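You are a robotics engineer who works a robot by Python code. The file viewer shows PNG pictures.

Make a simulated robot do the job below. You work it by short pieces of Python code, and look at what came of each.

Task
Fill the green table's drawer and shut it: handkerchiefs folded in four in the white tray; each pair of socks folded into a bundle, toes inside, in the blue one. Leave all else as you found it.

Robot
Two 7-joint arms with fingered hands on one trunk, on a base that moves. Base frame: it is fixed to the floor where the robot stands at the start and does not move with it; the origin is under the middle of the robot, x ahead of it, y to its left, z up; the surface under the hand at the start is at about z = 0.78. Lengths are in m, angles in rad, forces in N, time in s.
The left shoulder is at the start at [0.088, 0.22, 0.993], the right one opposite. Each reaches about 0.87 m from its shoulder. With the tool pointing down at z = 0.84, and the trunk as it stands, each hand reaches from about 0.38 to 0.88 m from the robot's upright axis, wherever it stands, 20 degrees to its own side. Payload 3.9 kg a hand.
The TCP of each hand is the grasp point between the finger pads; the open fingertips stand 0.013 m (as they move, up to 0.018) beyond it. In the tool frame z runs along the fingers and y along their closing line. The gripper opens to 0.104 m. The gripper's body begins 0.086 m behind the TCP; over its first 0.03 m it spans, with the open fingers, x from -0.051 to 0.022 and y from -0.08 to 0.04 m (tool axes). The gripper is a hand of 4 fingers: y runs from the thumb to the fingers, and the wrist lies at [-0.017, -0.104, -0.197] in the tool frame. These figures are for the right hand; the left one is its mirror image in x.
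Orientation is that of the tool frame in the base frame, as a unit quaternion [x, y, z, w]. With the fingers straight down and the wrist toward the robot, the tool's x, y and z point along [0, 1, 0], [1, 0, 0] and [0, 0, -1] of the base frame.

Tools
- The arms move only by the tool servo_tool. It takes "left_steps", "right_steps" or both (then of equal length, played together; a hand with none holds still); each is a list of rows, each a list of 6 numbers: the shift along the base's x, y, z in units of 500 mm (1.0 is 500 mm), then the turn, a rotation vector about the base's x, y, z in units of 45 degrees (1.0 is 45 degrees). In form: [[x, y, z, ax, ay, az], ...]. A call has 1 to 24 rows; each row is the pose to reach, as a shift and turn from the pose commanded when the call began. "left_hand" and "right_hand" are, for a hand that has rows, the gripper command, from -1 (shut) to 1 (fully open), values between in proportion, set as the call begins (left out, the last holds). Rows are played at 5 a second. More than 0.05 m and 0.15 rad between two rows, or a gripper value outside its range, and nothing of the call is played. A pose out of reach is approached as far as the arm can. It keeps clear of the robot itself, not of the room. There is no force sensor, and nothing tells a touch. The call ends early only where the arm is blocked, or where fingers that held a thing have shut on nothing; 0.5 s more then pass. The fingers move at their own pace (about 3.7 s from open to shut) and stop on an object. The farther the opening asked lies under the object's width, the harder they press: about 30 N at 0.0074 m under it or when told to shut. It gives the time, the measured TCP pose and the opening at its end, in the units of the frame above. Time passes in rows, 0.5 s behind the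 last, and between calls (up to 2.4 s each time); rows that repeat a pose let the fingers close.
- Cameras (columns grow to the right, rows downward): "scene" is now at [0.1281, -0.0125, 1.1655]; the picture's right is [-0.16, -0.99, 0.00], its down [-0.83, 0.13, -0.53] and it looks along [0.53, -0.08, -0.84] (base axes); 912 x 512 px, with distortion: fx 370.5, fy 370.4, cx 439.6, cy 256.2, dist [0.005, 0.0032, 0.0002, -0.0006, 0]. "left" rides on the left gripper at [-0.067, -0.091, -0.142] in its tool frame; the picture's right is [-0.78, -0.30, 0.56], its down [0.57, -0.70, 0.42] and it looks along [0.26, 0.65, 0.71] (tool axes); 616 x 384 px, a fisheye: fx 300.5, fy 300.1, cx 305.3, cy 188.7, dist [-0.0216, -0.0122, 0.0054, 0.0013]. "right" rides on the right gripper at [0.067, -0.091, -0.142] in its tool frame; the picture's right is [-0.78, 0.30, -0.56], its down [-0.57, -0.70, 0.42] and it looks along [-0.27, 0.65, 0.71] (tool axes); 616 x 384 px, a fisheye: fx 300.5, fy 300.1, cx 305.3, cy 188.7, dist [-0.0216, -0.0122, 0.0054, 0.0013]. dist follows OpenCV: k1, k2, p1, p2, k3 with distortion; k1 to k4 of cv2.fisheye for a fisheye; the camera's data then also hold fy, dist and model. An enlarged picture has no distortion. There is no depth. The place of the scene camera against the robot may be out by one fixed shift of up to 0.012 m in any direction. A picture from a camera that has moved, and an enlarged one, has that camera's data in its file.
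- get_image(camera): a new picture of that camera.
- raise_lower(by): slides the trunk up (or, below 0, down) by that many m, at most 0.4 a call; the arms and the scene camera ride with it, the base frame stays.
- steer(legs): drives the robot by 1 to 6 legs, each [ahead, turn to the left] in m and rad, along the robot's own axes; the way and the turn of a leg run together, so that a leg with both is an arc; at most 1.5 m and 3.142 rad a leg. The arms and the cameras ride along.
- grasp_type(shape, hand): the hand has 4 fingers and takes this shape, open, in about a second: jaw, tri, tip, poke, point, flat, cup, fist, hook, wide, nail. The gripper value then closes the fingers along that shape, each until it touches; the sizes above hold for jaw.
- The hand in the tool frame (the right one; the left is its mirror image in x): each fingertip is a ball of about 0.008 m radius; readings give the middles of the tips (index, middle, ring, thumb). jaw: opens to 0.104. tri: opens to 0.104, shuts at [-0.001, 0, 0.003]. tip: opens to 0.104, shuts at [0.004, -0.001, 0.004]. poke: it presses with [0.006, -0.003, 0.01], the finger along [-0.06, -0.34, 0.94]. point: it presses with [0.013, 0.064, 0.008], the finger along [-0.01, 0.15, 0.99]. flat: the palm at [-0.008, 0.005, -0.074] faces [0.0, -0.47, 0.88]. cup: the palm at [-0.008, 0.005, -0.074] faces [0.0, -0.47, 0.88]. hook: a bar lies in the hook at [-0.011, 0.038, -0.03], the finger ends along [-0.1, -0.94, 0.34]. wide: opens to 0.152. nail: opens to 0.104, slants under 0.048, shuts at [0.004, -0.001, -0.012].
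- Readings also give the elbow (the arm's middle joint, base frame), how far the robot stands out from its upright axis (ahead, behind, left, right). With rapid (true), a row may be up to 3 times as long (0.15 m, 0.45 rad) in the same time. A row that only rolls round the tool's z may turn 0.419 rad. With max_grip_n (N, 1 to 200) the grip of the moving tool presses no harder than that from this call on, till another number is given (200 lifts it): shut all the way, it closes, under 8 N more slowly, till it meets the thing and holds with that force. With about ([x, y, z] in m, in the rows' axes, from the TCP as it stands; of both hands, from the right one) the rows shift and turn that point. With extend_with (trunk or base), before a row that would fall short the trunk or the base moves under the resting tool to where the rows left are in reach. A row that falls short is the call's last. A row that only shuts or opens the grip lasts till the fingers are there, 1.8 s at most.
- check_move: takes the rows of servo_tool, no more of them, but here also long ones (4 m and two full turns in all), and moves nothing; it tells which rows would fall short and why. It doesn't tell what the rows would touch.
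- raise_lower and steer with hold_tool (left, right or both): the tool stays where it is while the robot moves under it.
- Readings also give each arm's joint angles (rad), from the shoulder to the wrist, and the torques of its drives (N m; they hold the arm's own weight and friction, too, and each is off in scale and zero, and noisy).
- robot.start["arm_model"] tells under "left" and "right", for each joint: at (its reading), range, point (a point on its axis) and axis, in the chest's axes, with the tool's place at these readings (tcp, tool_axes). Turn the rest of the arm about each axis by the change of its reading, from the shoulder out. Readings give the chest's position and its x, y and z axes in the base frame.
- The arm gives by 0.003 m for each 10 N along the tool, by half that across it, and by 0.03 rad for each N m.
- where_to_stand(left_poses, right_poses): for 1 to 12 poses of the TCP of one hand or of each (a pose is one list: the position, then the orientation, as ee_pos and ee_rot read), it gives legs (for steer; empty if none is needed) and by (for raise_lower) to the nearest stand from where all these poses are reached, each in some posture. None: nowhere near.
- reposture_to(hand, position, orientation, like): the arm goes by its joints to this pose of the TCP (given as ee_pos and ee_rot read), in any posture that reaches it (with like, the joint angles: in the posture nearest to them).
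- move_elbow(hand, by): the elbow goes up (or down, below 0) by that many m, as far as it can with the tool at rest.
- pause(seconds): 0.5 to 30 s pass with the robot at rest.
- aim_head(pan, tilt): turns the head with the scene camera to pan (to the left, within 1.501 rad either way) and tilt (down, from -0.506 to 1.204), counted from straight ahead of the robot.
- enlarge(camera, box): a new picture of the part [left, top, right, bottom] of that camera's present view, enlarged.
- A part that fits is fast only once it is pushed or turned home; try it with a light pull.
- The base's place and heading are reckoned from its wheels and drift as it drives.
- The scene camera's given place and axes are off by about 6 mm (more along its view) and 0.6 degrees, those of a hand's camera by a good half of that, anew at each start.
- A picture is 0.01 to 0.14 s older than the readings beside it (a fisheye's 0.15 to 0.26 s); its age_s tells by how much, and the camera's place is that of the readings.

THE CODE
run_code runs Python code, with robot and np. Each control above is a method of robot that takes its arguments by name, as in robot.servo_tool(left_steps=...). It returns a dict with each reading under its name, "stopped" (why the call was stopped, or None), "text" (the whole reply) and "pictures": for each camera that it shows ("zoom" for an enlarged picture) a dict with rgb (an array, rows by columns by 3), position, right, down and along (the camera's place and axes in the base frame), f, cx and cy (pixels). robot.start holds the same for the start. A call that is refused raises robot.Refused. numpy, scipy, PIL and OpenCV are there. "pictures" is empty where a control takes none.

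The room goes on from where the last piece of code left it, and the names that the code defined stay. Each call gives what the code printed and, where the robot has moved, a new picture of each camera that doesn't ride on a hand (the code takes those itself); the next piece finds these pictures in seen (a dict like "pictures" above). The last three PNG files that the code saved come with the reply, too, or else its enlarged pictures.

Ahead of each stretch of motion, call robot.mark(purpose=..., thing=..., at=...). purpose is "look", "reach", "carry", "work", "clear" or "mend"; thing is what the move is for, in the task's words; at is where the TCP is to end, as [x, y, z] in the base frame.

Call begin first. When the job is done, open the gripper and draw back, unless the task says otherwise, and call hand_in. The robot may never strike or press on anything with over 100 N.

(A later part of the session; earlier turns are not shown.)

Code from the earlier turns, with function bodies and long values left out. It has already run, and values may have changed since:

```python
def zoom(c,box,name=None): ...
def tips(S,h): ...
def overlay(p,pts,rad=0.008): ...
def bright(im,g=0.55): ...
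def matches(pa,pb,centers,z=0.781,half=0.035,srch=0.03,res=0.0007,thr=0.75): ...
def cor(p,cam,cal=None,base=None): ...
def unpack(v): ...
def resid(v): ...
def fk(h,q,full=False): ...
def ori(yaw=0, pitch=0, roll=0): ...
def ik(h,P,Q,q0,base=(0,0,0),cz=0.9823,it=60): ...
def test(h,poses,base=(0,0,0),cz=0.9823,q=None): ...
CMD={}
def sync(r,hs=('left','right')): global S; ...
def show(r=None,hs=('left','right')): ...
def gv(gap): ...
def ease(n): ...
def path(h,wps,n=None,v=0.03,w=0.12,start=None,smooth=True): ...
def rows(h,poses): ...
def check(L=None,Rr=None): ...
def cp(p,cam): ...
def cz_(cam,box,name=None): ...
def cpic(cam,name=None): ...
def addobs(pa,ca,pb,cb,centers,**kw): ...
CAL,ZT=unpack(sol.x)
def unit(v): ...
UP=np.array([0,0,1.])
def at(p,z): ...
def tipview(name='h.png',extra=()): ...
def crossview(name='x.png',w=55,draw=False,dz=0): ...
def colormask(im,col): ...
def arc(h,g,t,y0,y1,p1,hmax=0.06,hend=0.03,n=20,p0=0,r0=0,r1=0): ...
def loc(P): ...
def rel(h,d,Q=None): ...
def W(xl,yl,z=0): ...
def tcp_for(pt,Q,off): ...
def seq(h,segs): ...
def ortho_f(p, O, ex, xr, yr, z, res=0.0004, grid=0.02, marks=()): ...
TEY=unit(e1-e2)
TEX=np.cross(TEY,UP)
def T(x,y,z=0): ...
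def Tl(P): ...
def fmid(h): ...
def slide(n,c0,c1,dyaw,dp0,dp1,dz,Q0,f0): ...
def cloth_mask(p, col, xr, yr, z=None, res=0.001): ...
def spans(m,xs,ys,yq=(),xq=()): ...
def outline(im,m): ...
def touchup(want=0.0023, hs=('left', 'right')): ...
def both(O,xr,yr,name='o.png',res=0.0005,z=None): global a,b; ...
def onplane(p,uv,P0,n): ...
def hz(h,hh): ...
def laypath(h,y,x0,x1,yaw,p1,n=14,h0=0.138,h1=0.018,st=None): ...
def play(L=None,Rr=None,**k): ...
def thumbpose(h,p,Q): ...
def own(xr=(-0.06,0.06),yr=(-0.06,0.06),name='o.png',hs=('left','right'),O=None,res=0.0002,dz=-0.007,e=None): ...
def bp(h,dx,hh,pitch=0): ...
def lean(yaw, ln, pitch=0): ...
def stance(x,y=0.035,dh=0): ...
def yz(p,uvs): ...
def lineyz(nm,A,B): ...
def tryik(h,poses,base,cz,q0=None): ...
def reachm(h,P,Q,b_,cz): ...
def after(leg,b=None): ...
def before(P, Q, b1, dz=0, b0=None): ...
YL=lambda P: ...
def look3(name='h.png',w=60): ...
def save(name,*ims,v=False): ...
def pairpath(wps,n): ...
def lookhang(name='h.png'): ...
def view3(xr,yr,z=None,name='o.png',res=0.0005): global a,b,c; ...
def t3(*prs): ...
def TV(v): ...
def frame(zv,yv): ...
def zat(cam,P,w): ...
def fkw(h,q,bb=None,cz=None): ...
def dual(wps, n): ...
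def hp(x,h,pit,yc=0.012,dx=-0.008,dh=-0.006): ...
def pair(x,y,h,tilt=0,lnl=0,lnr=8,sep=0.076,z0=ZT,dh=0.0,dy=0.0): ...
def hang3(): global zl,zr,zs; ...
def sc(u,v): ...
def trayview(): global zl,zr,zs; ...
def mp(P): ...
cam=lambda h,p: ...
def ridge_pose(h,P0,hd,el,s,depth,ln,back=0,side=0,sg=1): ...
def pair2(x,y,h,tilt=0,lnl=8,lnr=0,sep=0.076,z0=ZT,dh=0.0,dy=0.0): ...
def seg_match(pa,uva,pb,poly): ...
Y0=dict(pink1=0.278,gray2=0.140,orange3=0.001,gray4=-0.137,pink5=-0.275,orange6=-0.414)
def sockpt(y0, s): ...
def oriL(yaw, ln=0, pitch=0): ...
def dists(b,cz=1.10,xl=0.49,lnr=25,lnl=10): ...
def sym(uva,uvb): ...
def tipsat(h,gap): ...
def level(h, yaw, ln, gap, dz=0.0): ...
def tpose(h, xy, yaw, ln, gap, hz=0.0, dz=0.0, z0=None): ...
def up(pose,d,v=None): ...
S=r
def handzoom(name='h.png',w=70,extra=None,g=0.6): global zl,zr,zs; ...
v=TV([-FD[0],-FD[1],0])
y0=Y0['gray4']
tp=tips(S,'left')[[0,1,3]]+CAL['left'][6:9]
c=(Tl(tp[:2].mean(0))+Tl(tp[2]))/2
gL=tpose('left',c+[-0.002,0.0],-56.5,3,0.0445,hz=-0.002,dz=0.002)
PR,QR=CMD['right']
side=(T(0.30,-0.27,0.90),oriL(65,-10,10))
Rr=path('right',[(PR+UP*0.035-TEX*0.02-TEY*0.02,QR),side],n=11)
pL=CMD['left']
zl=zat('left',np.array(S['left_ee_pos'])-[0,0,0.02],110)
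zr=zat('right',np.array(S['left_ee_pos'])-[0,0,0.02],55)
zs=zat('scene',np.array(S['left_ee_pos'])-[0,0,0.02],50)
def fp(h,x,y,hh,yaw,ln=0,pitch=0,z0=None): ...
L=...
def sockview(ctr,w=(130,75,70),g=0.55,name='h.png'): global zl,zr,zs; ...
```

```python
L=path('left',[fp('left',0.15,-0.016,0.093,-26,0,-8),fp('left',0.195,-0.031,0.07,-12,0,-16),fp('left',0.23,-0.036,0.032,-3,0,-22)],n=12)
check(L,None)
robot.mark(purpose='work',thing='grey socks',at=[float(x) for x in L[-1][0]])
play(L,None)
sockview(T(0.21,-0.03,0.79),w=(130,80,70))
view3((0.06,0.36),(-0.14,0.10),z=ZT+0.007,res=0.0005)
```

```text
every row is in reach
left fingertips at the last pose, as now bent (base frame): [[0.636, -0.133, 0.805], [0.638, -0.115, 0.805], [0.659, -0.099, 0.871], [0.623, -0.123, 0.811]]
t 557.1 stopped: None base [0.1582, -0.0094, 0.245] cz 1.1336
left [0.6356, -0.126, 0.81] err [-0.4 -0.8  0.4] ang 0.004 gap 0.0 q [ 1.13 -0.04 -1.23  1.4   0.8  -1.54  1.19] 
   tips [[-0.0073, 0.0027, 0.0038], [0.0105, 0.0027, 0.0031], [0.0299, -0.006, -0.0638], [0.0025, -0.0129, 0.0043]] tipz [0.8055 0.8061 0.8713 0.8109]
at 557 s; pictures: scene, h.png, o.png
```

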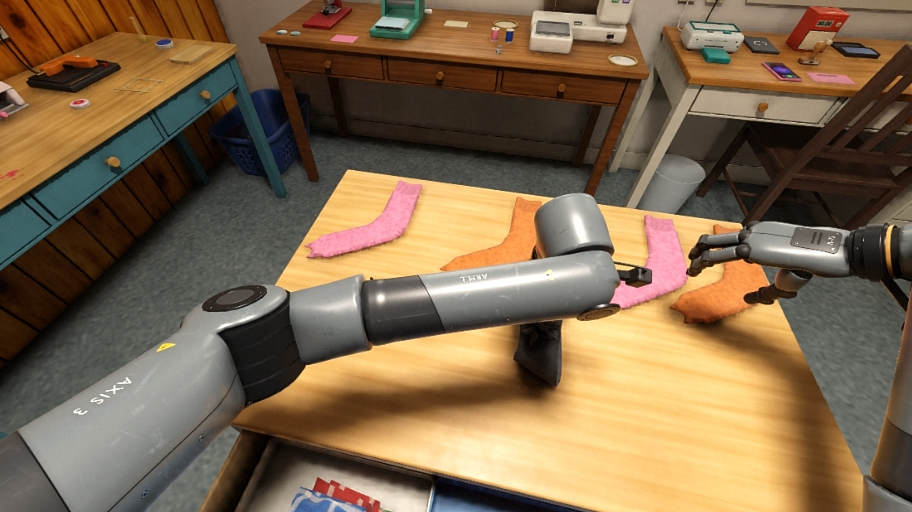

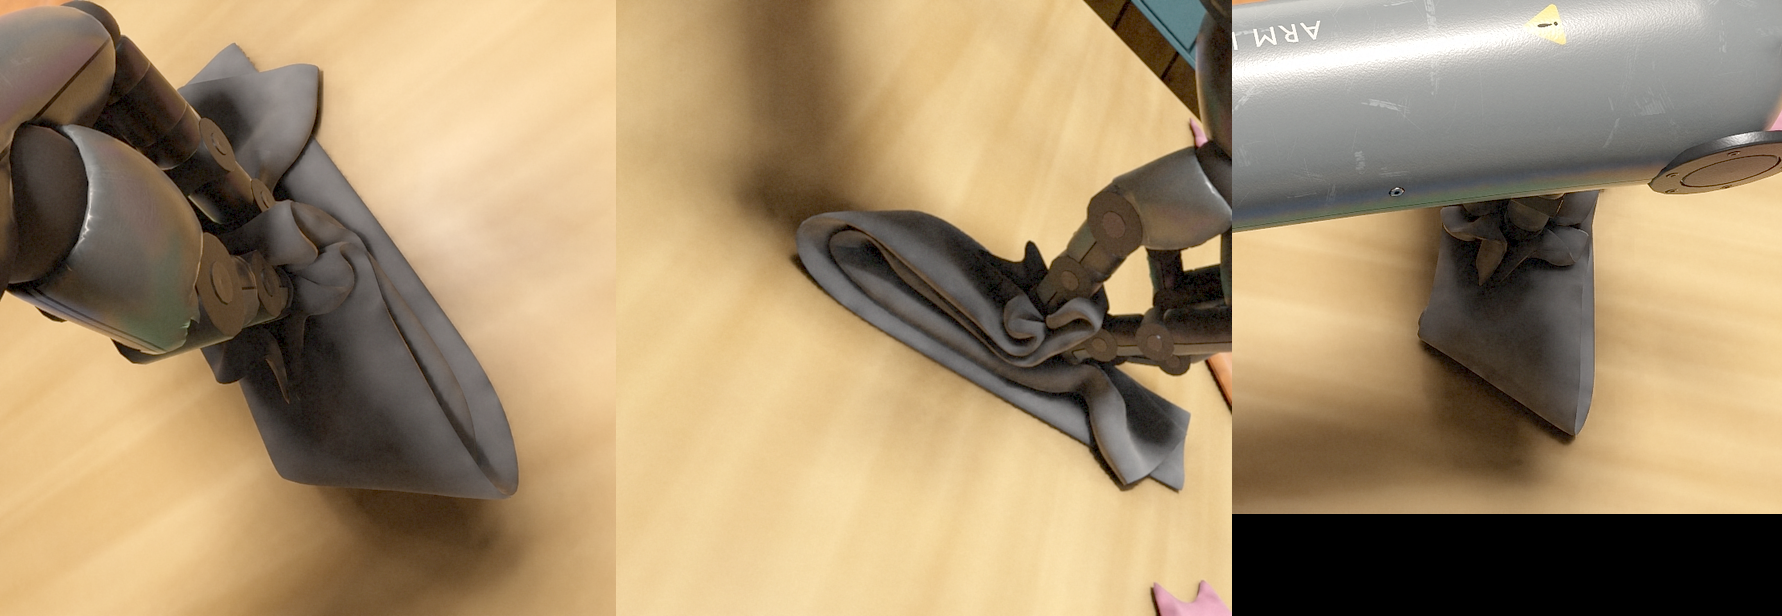

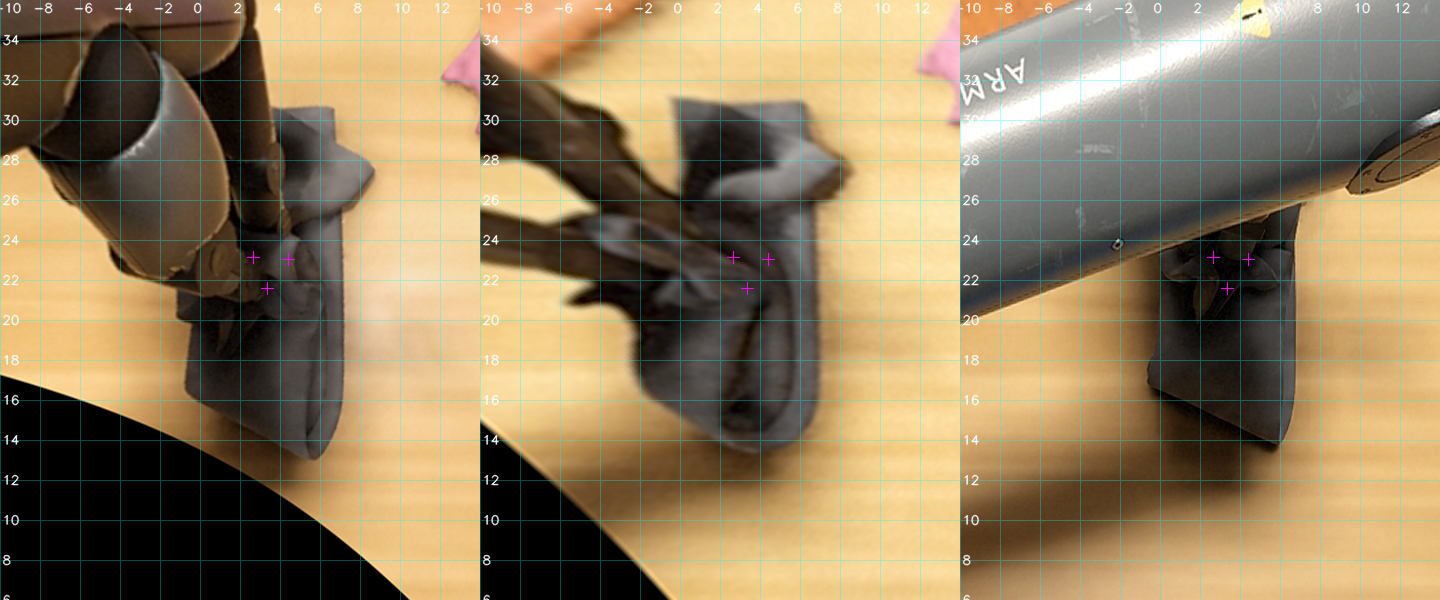

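```python
p1=fp('left',0.215,-0.037,0.028,-3,0,-20)
play(path('left',[p1],n=3),None,quiet=True)
robot.mark(purpose='clear',thing='grey socks',at=[float(x) for x in T(0.15,-0.03,ZT+0.065)])
L=[(p1[0]+UP*u+TEX*d,p1[1]) for u,d in ((0,0),(0,0.001),(0.001,0.002),(0.003,0.003),(0.007,0.004),(0.014,0.005))]
L+=path('left',[fp('left',0.213,-0.037,0.066,-6,0,-14),fp('left',0.155,-0.03,0.068,-20,0,-2)],n=8,start=L[-1])
play(L,None,gl=0.042)
sockview(T(0.21,-0.03,0.79),w=(130,80,70))
view3((0.06,0.36),(-0.14,0.10),z=ZT+0.010,res=0.0005)
```

```text
t 562.4 stopped: None base [0.1582, -0.0094, 0.245] cz 1.1331
left [0.5606, -0.1142, 0.8457] err [-1.1 -0.9  0.1] ang 0.003 gap 0.043 q [ 1.03  0.24 -1.4   2.    0.45 -1.47  1.24] 
   tips [[-0.0086, 0.0273, 0.0035], [0.0111, 0.0284, 0.0036], [0.0298, -0.0068, -0.054], [0.0002, -0.0298, 0.0025]] tipz [0.8413 0.8412 0.8999 0.8442]
at 562 s; pictures: scene, h.png, o.png
```

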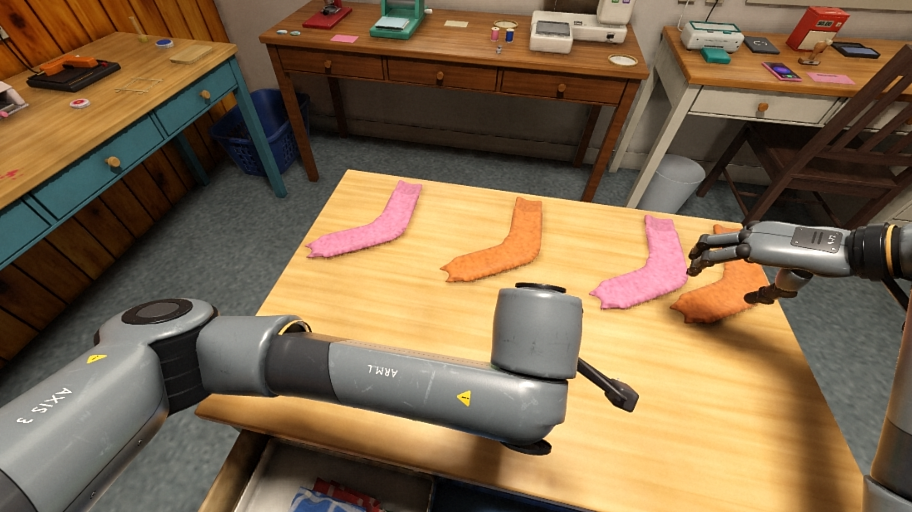

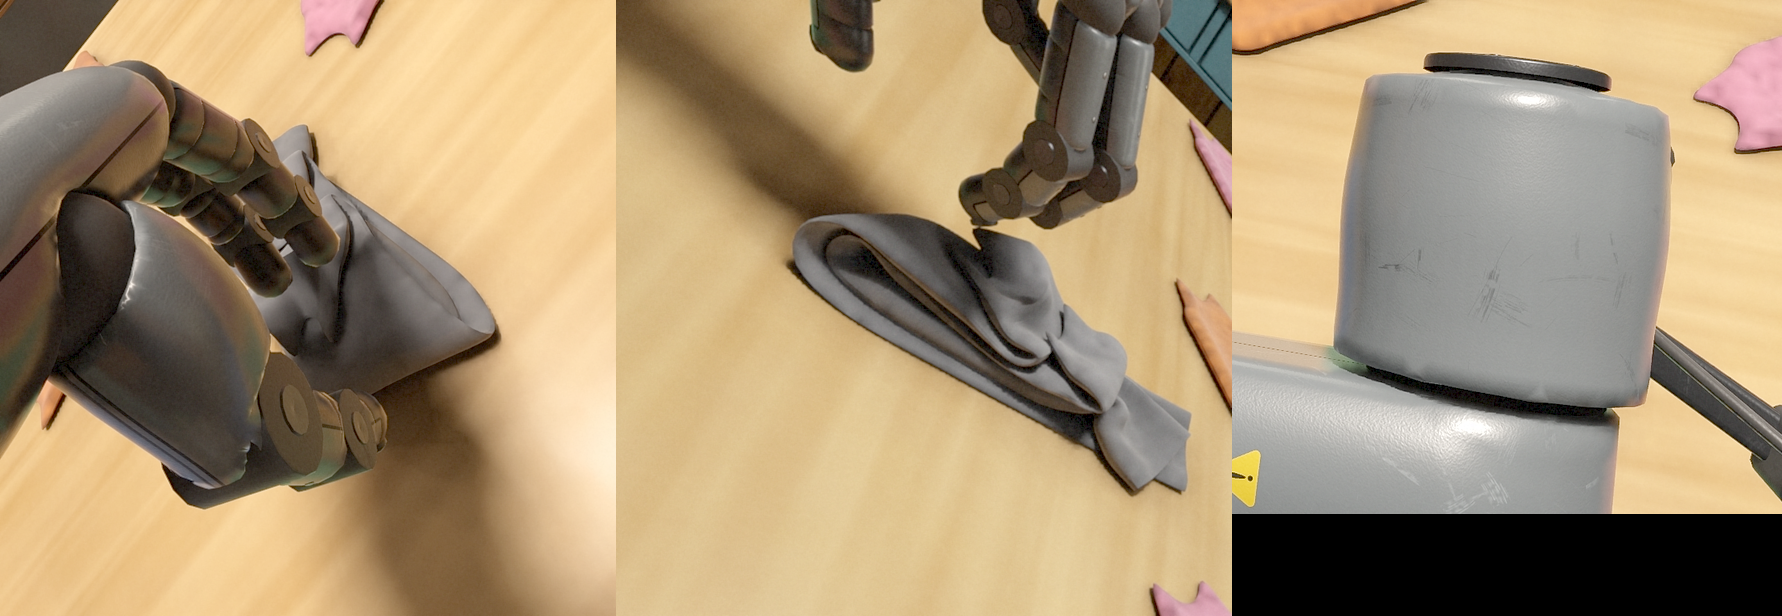

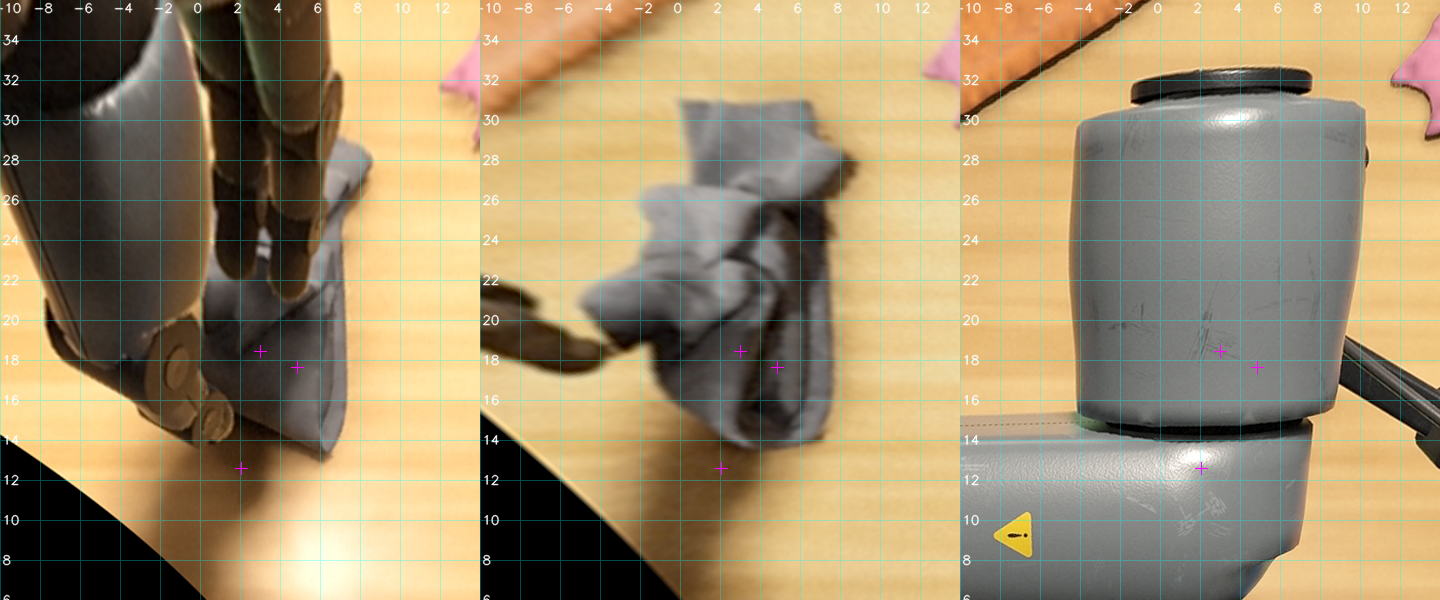

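```python
print('tip',t3((zl,(332,343)),(zr,(361,230))), t3((zl,(297,355)),(zr,(361,230))))
print('heel',t3((zl,(495,328)),(zr,(177,245))))
z1=zat('right',T(0.225,-0.035,0.795),62); z2=zat('left',T(0.18,-0.035,0.795),75)
save('h.png',bright(z1['rgb'],0.45),bright(z2['rgb'],0.45))
```

```text
tip (array([ 0.1774, -0.0194,  0.81  ]), ([0.008901429709186379, 0.008901429709186379],)) (array([ 0.1821, -0.0075,  0.8068]), ([0.003449298125084736, 0.0034492981250847637],))
heel (array([ 0.1352, -0.0639,  0.7913]), ([0.003039352588295562, 0.0030393525882953447],))
at 562 s; pictures: h.png
```

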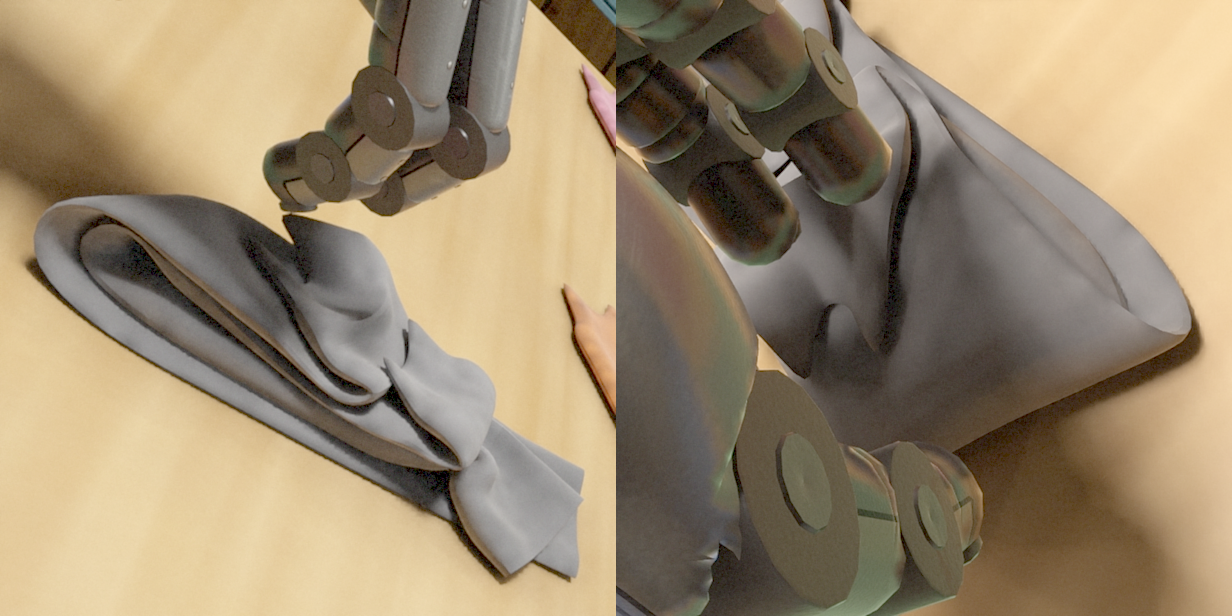

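```python
def fing(h,x,y,z,yaw,pitch,ln=0,gap=None,k=(0,1)):
    # pose that puts the mean of the named tips at T(x,y,z)
    Q=oriL(yaw,ln,pitch); tp=tipsat(h,S[h+'_finger_gap'] if gap is None else gap)[list(k)].mean(0)
    return (T(x,y,z)-Q.apply(tp)-CAL[h][6:9],Q)
w=[fing('left',0.157,-0.024,0.822,-12,-10),fing('left',0.168,-0.022,0.8115,-10,-12),fing('left',0.205,-0.024,0.8125,-8,-12),fing('left',0.25,-0.027,0.816,-8,-12),fing('left',0.252,-0.03,0.842,-10,-10),fing('left',0.19,-0.04,0.845,-20,-2)]
L=path('left',w,n=20)
robot.mark(purpose='mend',thing='grey socks',at=[float(x) for x in w[3][0]])
play(L,None)
sockview(T(0.215,-0.03,0.79),w=(110,65,70),g=0.45)
view3((0.06,0.36),(-0.14,0.10),z=ZT+0.012,res=0.0005)
```

```text
t 566.8 stopped: None base [0.1582, -0.0094, 0.245] cz 1.1329
left [0.5687, -0.1161, 0.8485] err [-0.2 -1.2  0.2] ang 0.003 gap 0.043 q [ 1.03  0.22 -1.38  1.98  0.46 -1.47  1.22] 
   tips [[-0.0086, 0.0273, 0.0035], [0.0111, 0.0284, 0.0036], [0.0298, -0.0068, -0.054], [0.0002, -0.0298, 0.0025]] tipz [0.8441 0.844  0.9027 0.847 ]
at 567 s; pictures: scene, h.png, o.png
```

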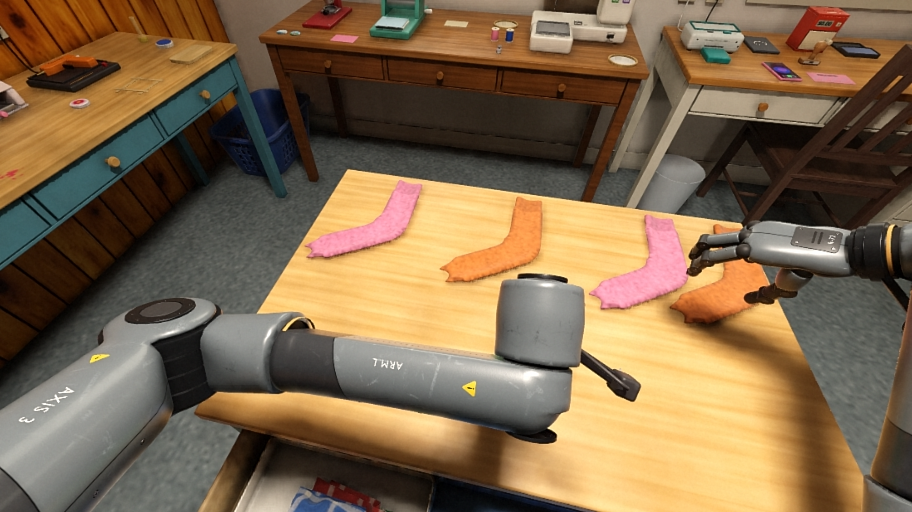

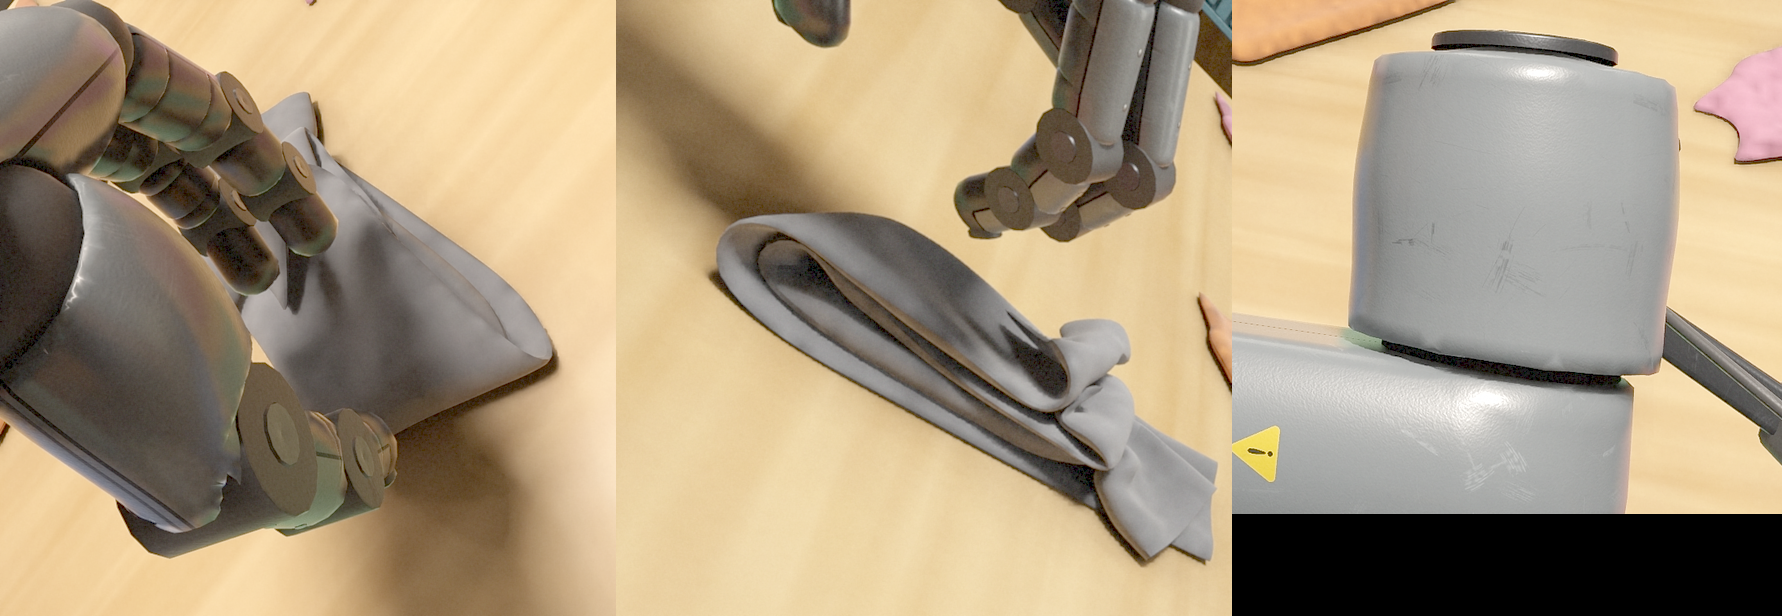

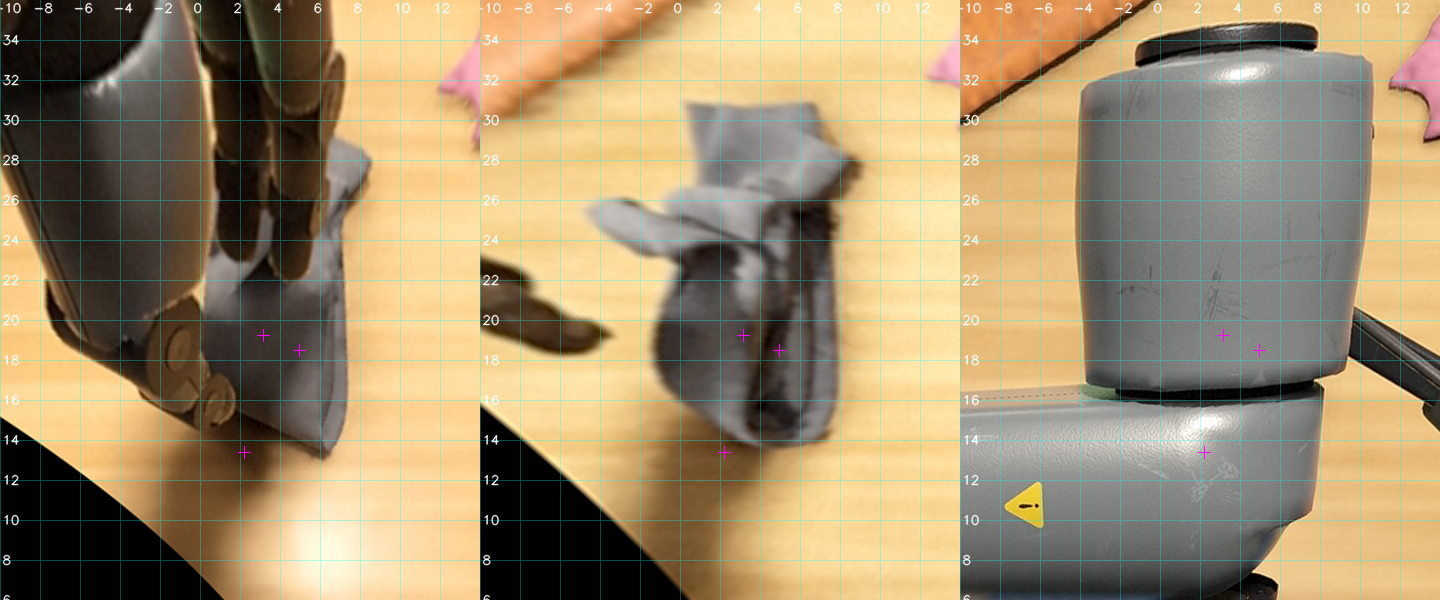

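```python
hd=-22; v2=TV([np.cos(np.radians(hd)),np.sin(np.radians(hd)),0])
gL=tpose('left',(0.160,-0.035),hd,0,0.038,hz=-0.001,dz=0.007)
robot.mark(purpose='reach',thing='grey socks',at=[float(x) for x in gL[0]])
play(path('left',[up(gL,0.025,-v2*0.002),gL],n=8),None,gl=0.038)
z1=zat('right',T(0.2,-0.035,0.795),62)
robot.mark(purpose='work',thing='grey socks',at=[float(x) for x in gL[0]+UP*0.045+v2*0.03])
L=[(gL[0]+v2*d+UP*u,gL[1]) for d,u in zip((0.004,0.007,0.010,0.012,0.013,0.014,0.014,0.014,0.014),(0.001,0.002,0.003,0.003,0.003,0.003,0.003,0.003,0.003))]
play(L,None,gl=0.0)
z2=zat('right',T(0.2,-0.035,0.795),62)
play(path('left',[fp('left',0.19,-0.038,0.06,-18,0,-6)],n=5),None)
z3=zat('right',T(0.22,-0.035,0.805),68)
save('h.png',bright(z1['rgb'],0.45),bright(z2['rgb'],0.45),bright(z3['rgb'],0.45))
```

```text
t 568.8 stopped: None base [0.1582, -0.0094, 0.245] cz 1.1345
left [0.5641, -0.1198, 0.7949] err [-1.6 -0.7  5. ] ang 0.002 gap 0.0391 q [ 0.93  0.28 -1.57  1.94  0.11 -1.26  1.33] 
   tips [[-0.0091, 0.0273, 0.0039], [0.0114, 0.0259, 0.0037], [0.0298, -0.0068, -0.054], [-0.0004, -0.0274, 0.002]] tipz [0.7951 0.7951 0.8473 0.7888]
t 571.0 stopped: None base [0.1582, -0.0094, 0.245] cz 1.1341
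left [0.5778, -0.1271, 0.796] err [-0.4 -1.8  3.1] ang 0.009 gap 0.0 q [ 0.94  0.25 -1.55  1.9   0.13 -1.24  1.31] 
   tips [[-0.0073, 0.0071, 0.0055], [0.0117, 0.0078, 0.0045], [0.0297, -0.0078, -0.0546], [0.0009, -0.0118, 0.0039]] tipz [0.7917 0.7928 0.8488 0.7903]
t 572.9 stopped: None base [0.1582, -0.0094, 0.245] cz 1.1344
left [0.5958, -0.1252, 0.838] err [-0.2 -1.1  0.4] ang 0.005 gap 0.0 q [ 1.07  0.16 -1.35  1.82  0.56 -1.44  1.19] 
   tips [[-0.0073, 0.0071, 0.0055], [0.011, 0.0059, 0.0028], [0.0303, -0.0045, -0.0651], [0.0009, -0.0118, 0.0039]] tipz [0.8318 0.8346 0.9032 0.8353]
at 573 s; pictures: scene, h.png
```

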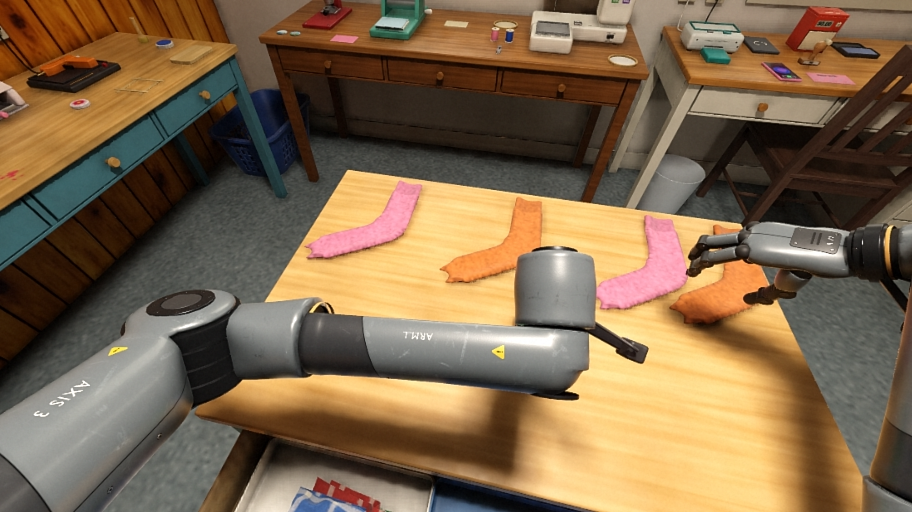

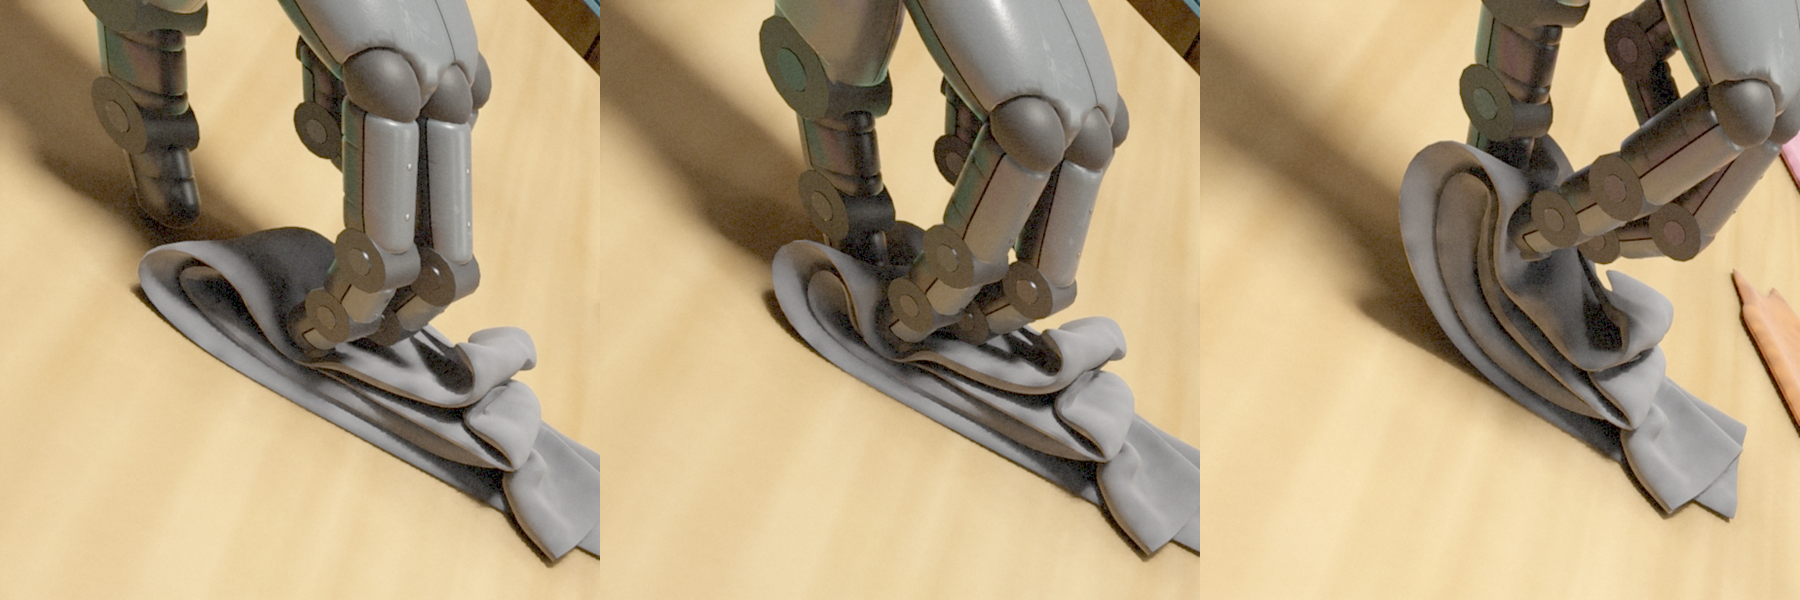

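```python
L=path('left',[fp('left',0.15,-0.008,0.06,-22,0,-8),fp('left',0.105,0.022,0.06,-25,0,-12)],n=7)
check(L,None)
robot.mark(purpose='work',thing='grey socks',at=[float(x) for x in L[-1][0]])
play(L,None)
sockview(T(0.15,0.0,0.80),w=(120,65,70),g=0.45)
view3((0.02,0.30),(-0.10,0.10),z=ZT+0.004,res=0.0005)
```

```text
every row is in reach
left fingertips at the last pose, as now bent (base frame): [[0.517, -0.068, 0.832], [0.526, -0.052, 0.834], [0.539, -0.037, 0.903], [0.505, -0.052, 0.837]]
t 574.8 stopped: None base [0.1582, -0.0094, 0.245] cz 1.1344
left [0.5159, -0.0588, 0.838] err [-0.1 -1.2  0.4] ang 0.001 gap 0.0 q [ 0.97  0.38 -1.36  2.18  0.63 -1.54  1.12] 
   tips [[-0.0073, 0.0071, 0.0055], [0.011, 0.0059, 0.0028], [0.0303, -0.0045, -0.0651], [0.0009, -0.0118, 0.0039]] tipz [0.8312 0.834  0.9026 0.8366]
at 575 s; pictures: scene, h.png, o.png
```

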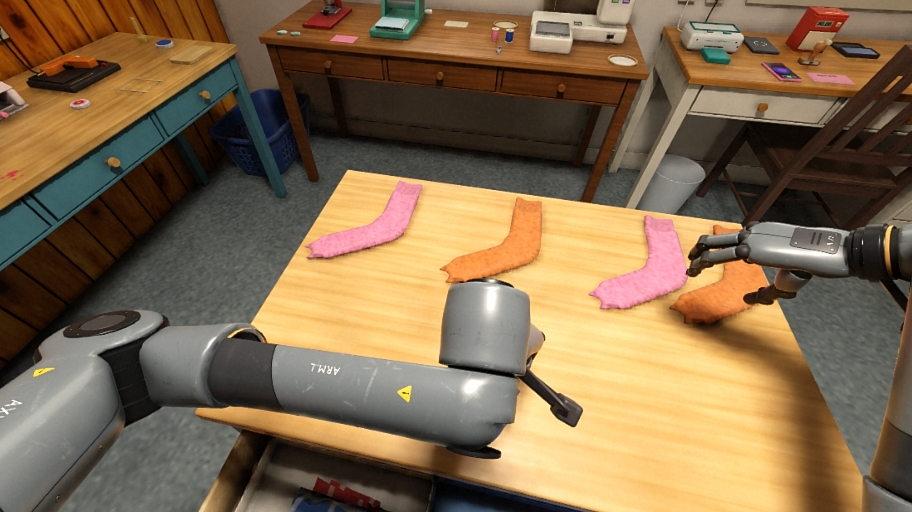

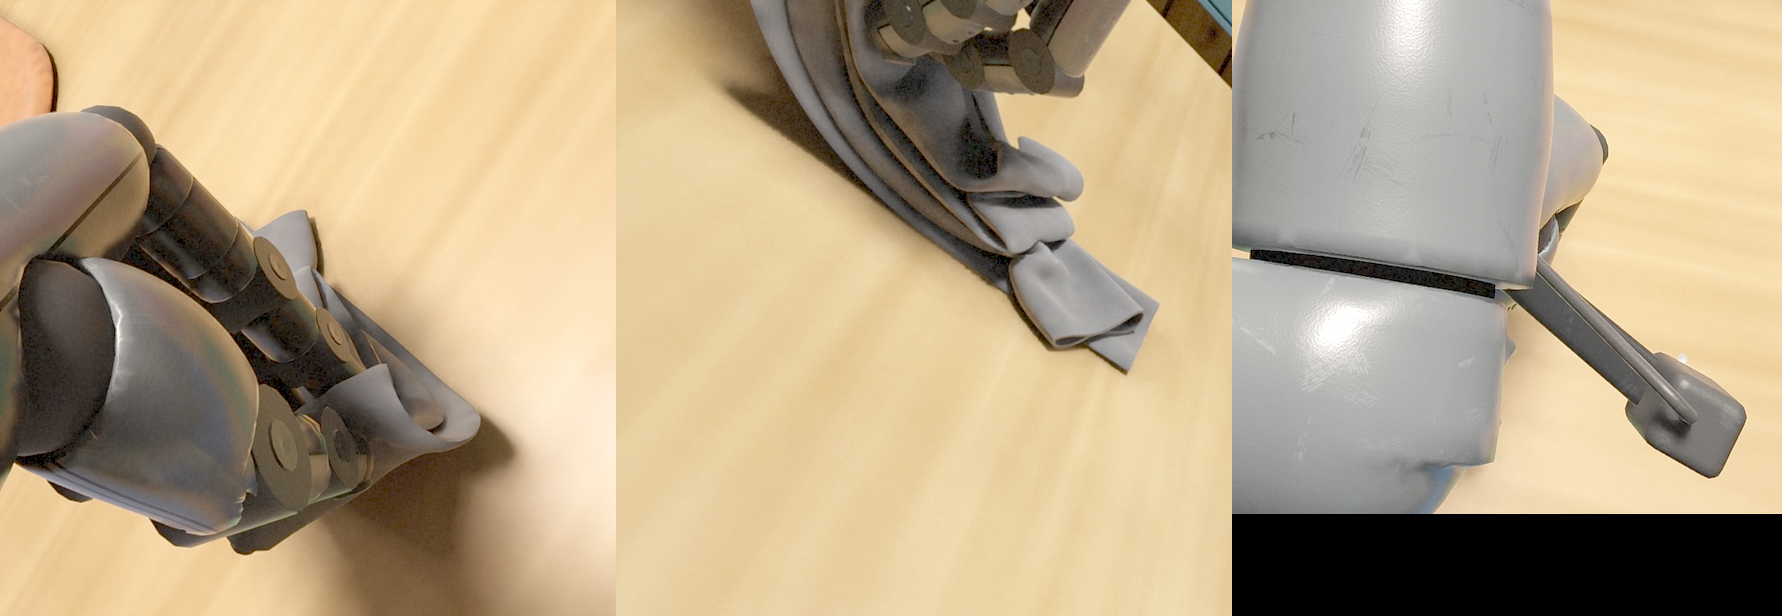

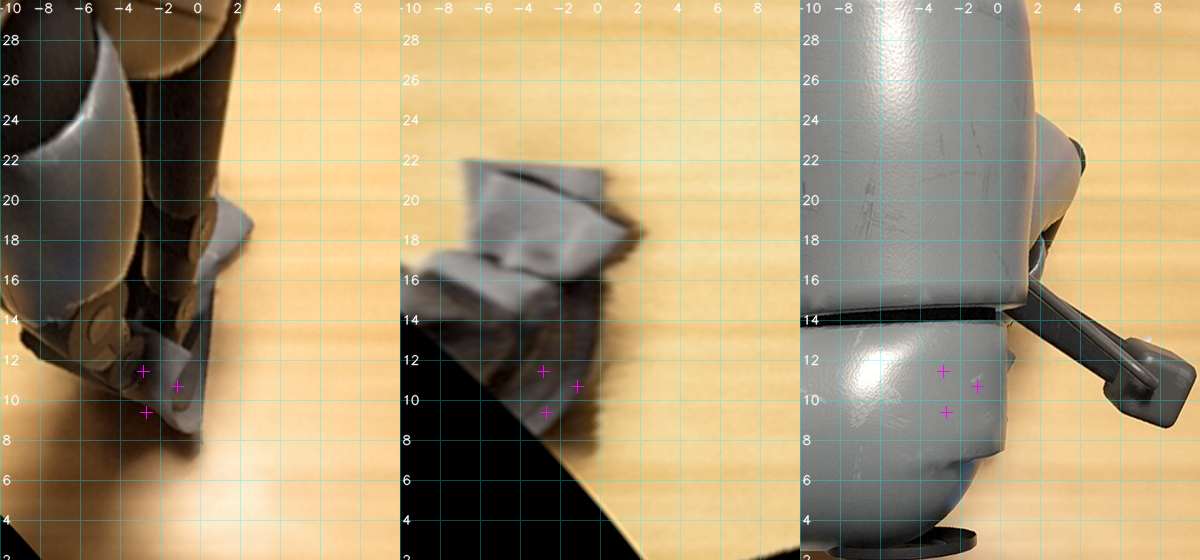

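```python
L=path('left',[fp('left',0.135,0.026,0.074,-15,0,-22),fp('left',0.172,0.028,0.068,-2,0,-34),fp('left',0.202,0.028,0.048,8,0,-44)],n=12)
check(L,None)
robot.mark(purpose='work',thing='grey socks',at=[float(x) for x in L[-1][0]])
play(L,None)
sockview(T(0.18,0.028,0.80),w=(110,55,60),g=0.45)
view3((0.06,0.28),(-0.07,0.13),z=ZT+0.004,res=0.0005)
```

```text
every row is in reach
left fingertips at the last pose, as now bent (base frame): [[0.615, -0.067, 0.818], [0.614, -0.049, 0.82], [0.653, -0.028, 0.876], [0.601, -0.06, 0.832]]
t 577.7 stopped: None base [0.1582, -0.0094, 0.245] cz 1.1336
left [0.6121, -0.0604, 0.826] err [-1.1 -1.2  0.4] ang 0.001 gap 0.0 q [ 1.24  0.14 -1.21  1.4   1.31 -1.64  1.27] 
   tips [[-0.0073, 0.0059, 0.0054], [0.0118, 0.0064, 0.0042], [0.0303, -0.0045, -0.0651], [0.0011, -0.0124, 0.0045]] tipz [0.818  0.8185 0.8759 0.8314]
at 578 s; pictures: scene, h.png, o.png
```

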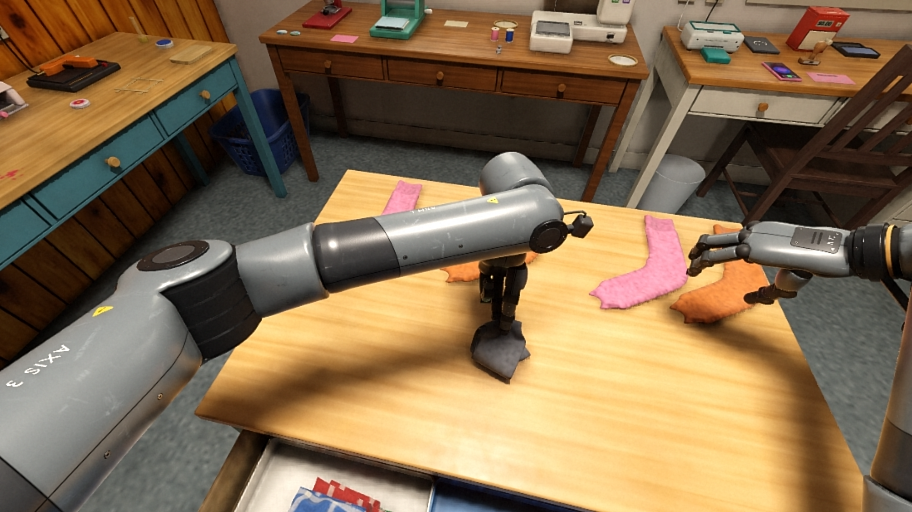

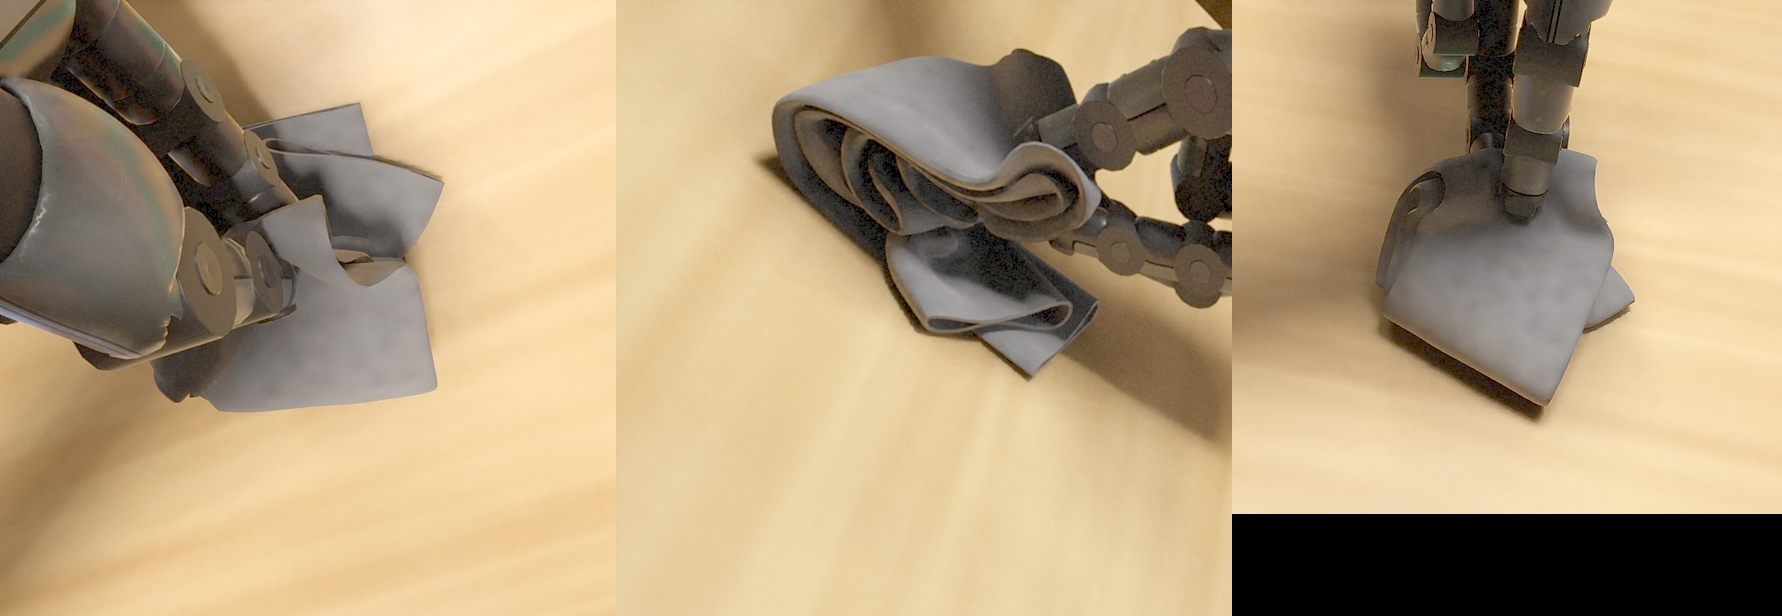

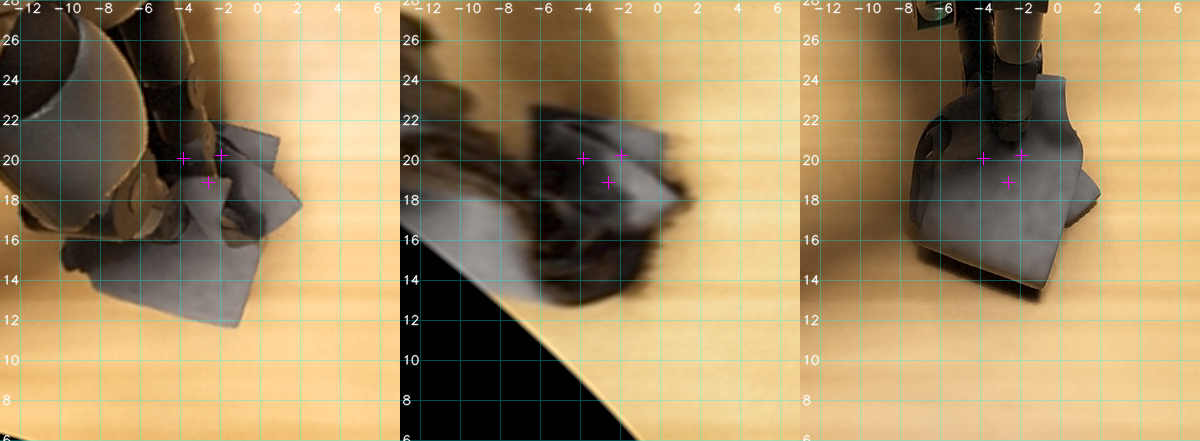

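```python
p1=fp('left',0.213,0.025,0.036,4,0,-46)
play(path('left',[p1],n=4),None,quiet=True)
zt=p1[1].apply([0,0,1]); yt=p1[1].apply([0,1,0]); fw=TV([1,-0.1,0])
robot.mark(purpose='clear',thing='grey socks',at=[float(x) for x in T(0.2,0.14,ZT+0.11)])
L=[(p1[0]+fw*d+UP*u,p1[1]) for d,u in ((0.001,0.001),(0.003,0.003),(0.007,0.005),(0.013,0.007),(0.02,0.011),(0.026,0.018))]
L+=path('left',[fp('left',0.247,0.03,0.08,0,0,-38),fp('left',0.23,0.14,0.11,-30,0,-15)],n=9,start=L[-1])
play(L,None,gl=0.03)
sockview(T(0.175,0.028,0.795),w=(70,45,45),g=0.45)
view3((0.06,0.28),(-0.07,0.13),z=ZT+0.015,res=0.0005)
```

```text
t 582.3 stopped: None base [0.1582, -0.0094, 0.245] cz 1.1335
left [0.649, 0.0495, 0.8875] err [-0.9 -0.7 -0.1] ang 0.006 gap 0.0319 q [ 1.16  0.64 -1.15  1.96  1.08 -1.35  0.67] 
   tips [[-0.0092, 0.0227, 0.0039], [0.0112, 0.0235, 0.0036], [0.0299, -0.0078, -0.0551], [-0.0007, -0.0234, 0.0024]] tipz [0.8778 0.878  0.9428 0.8912]
at 582 s; pictures: scene, h.png, o.png
```

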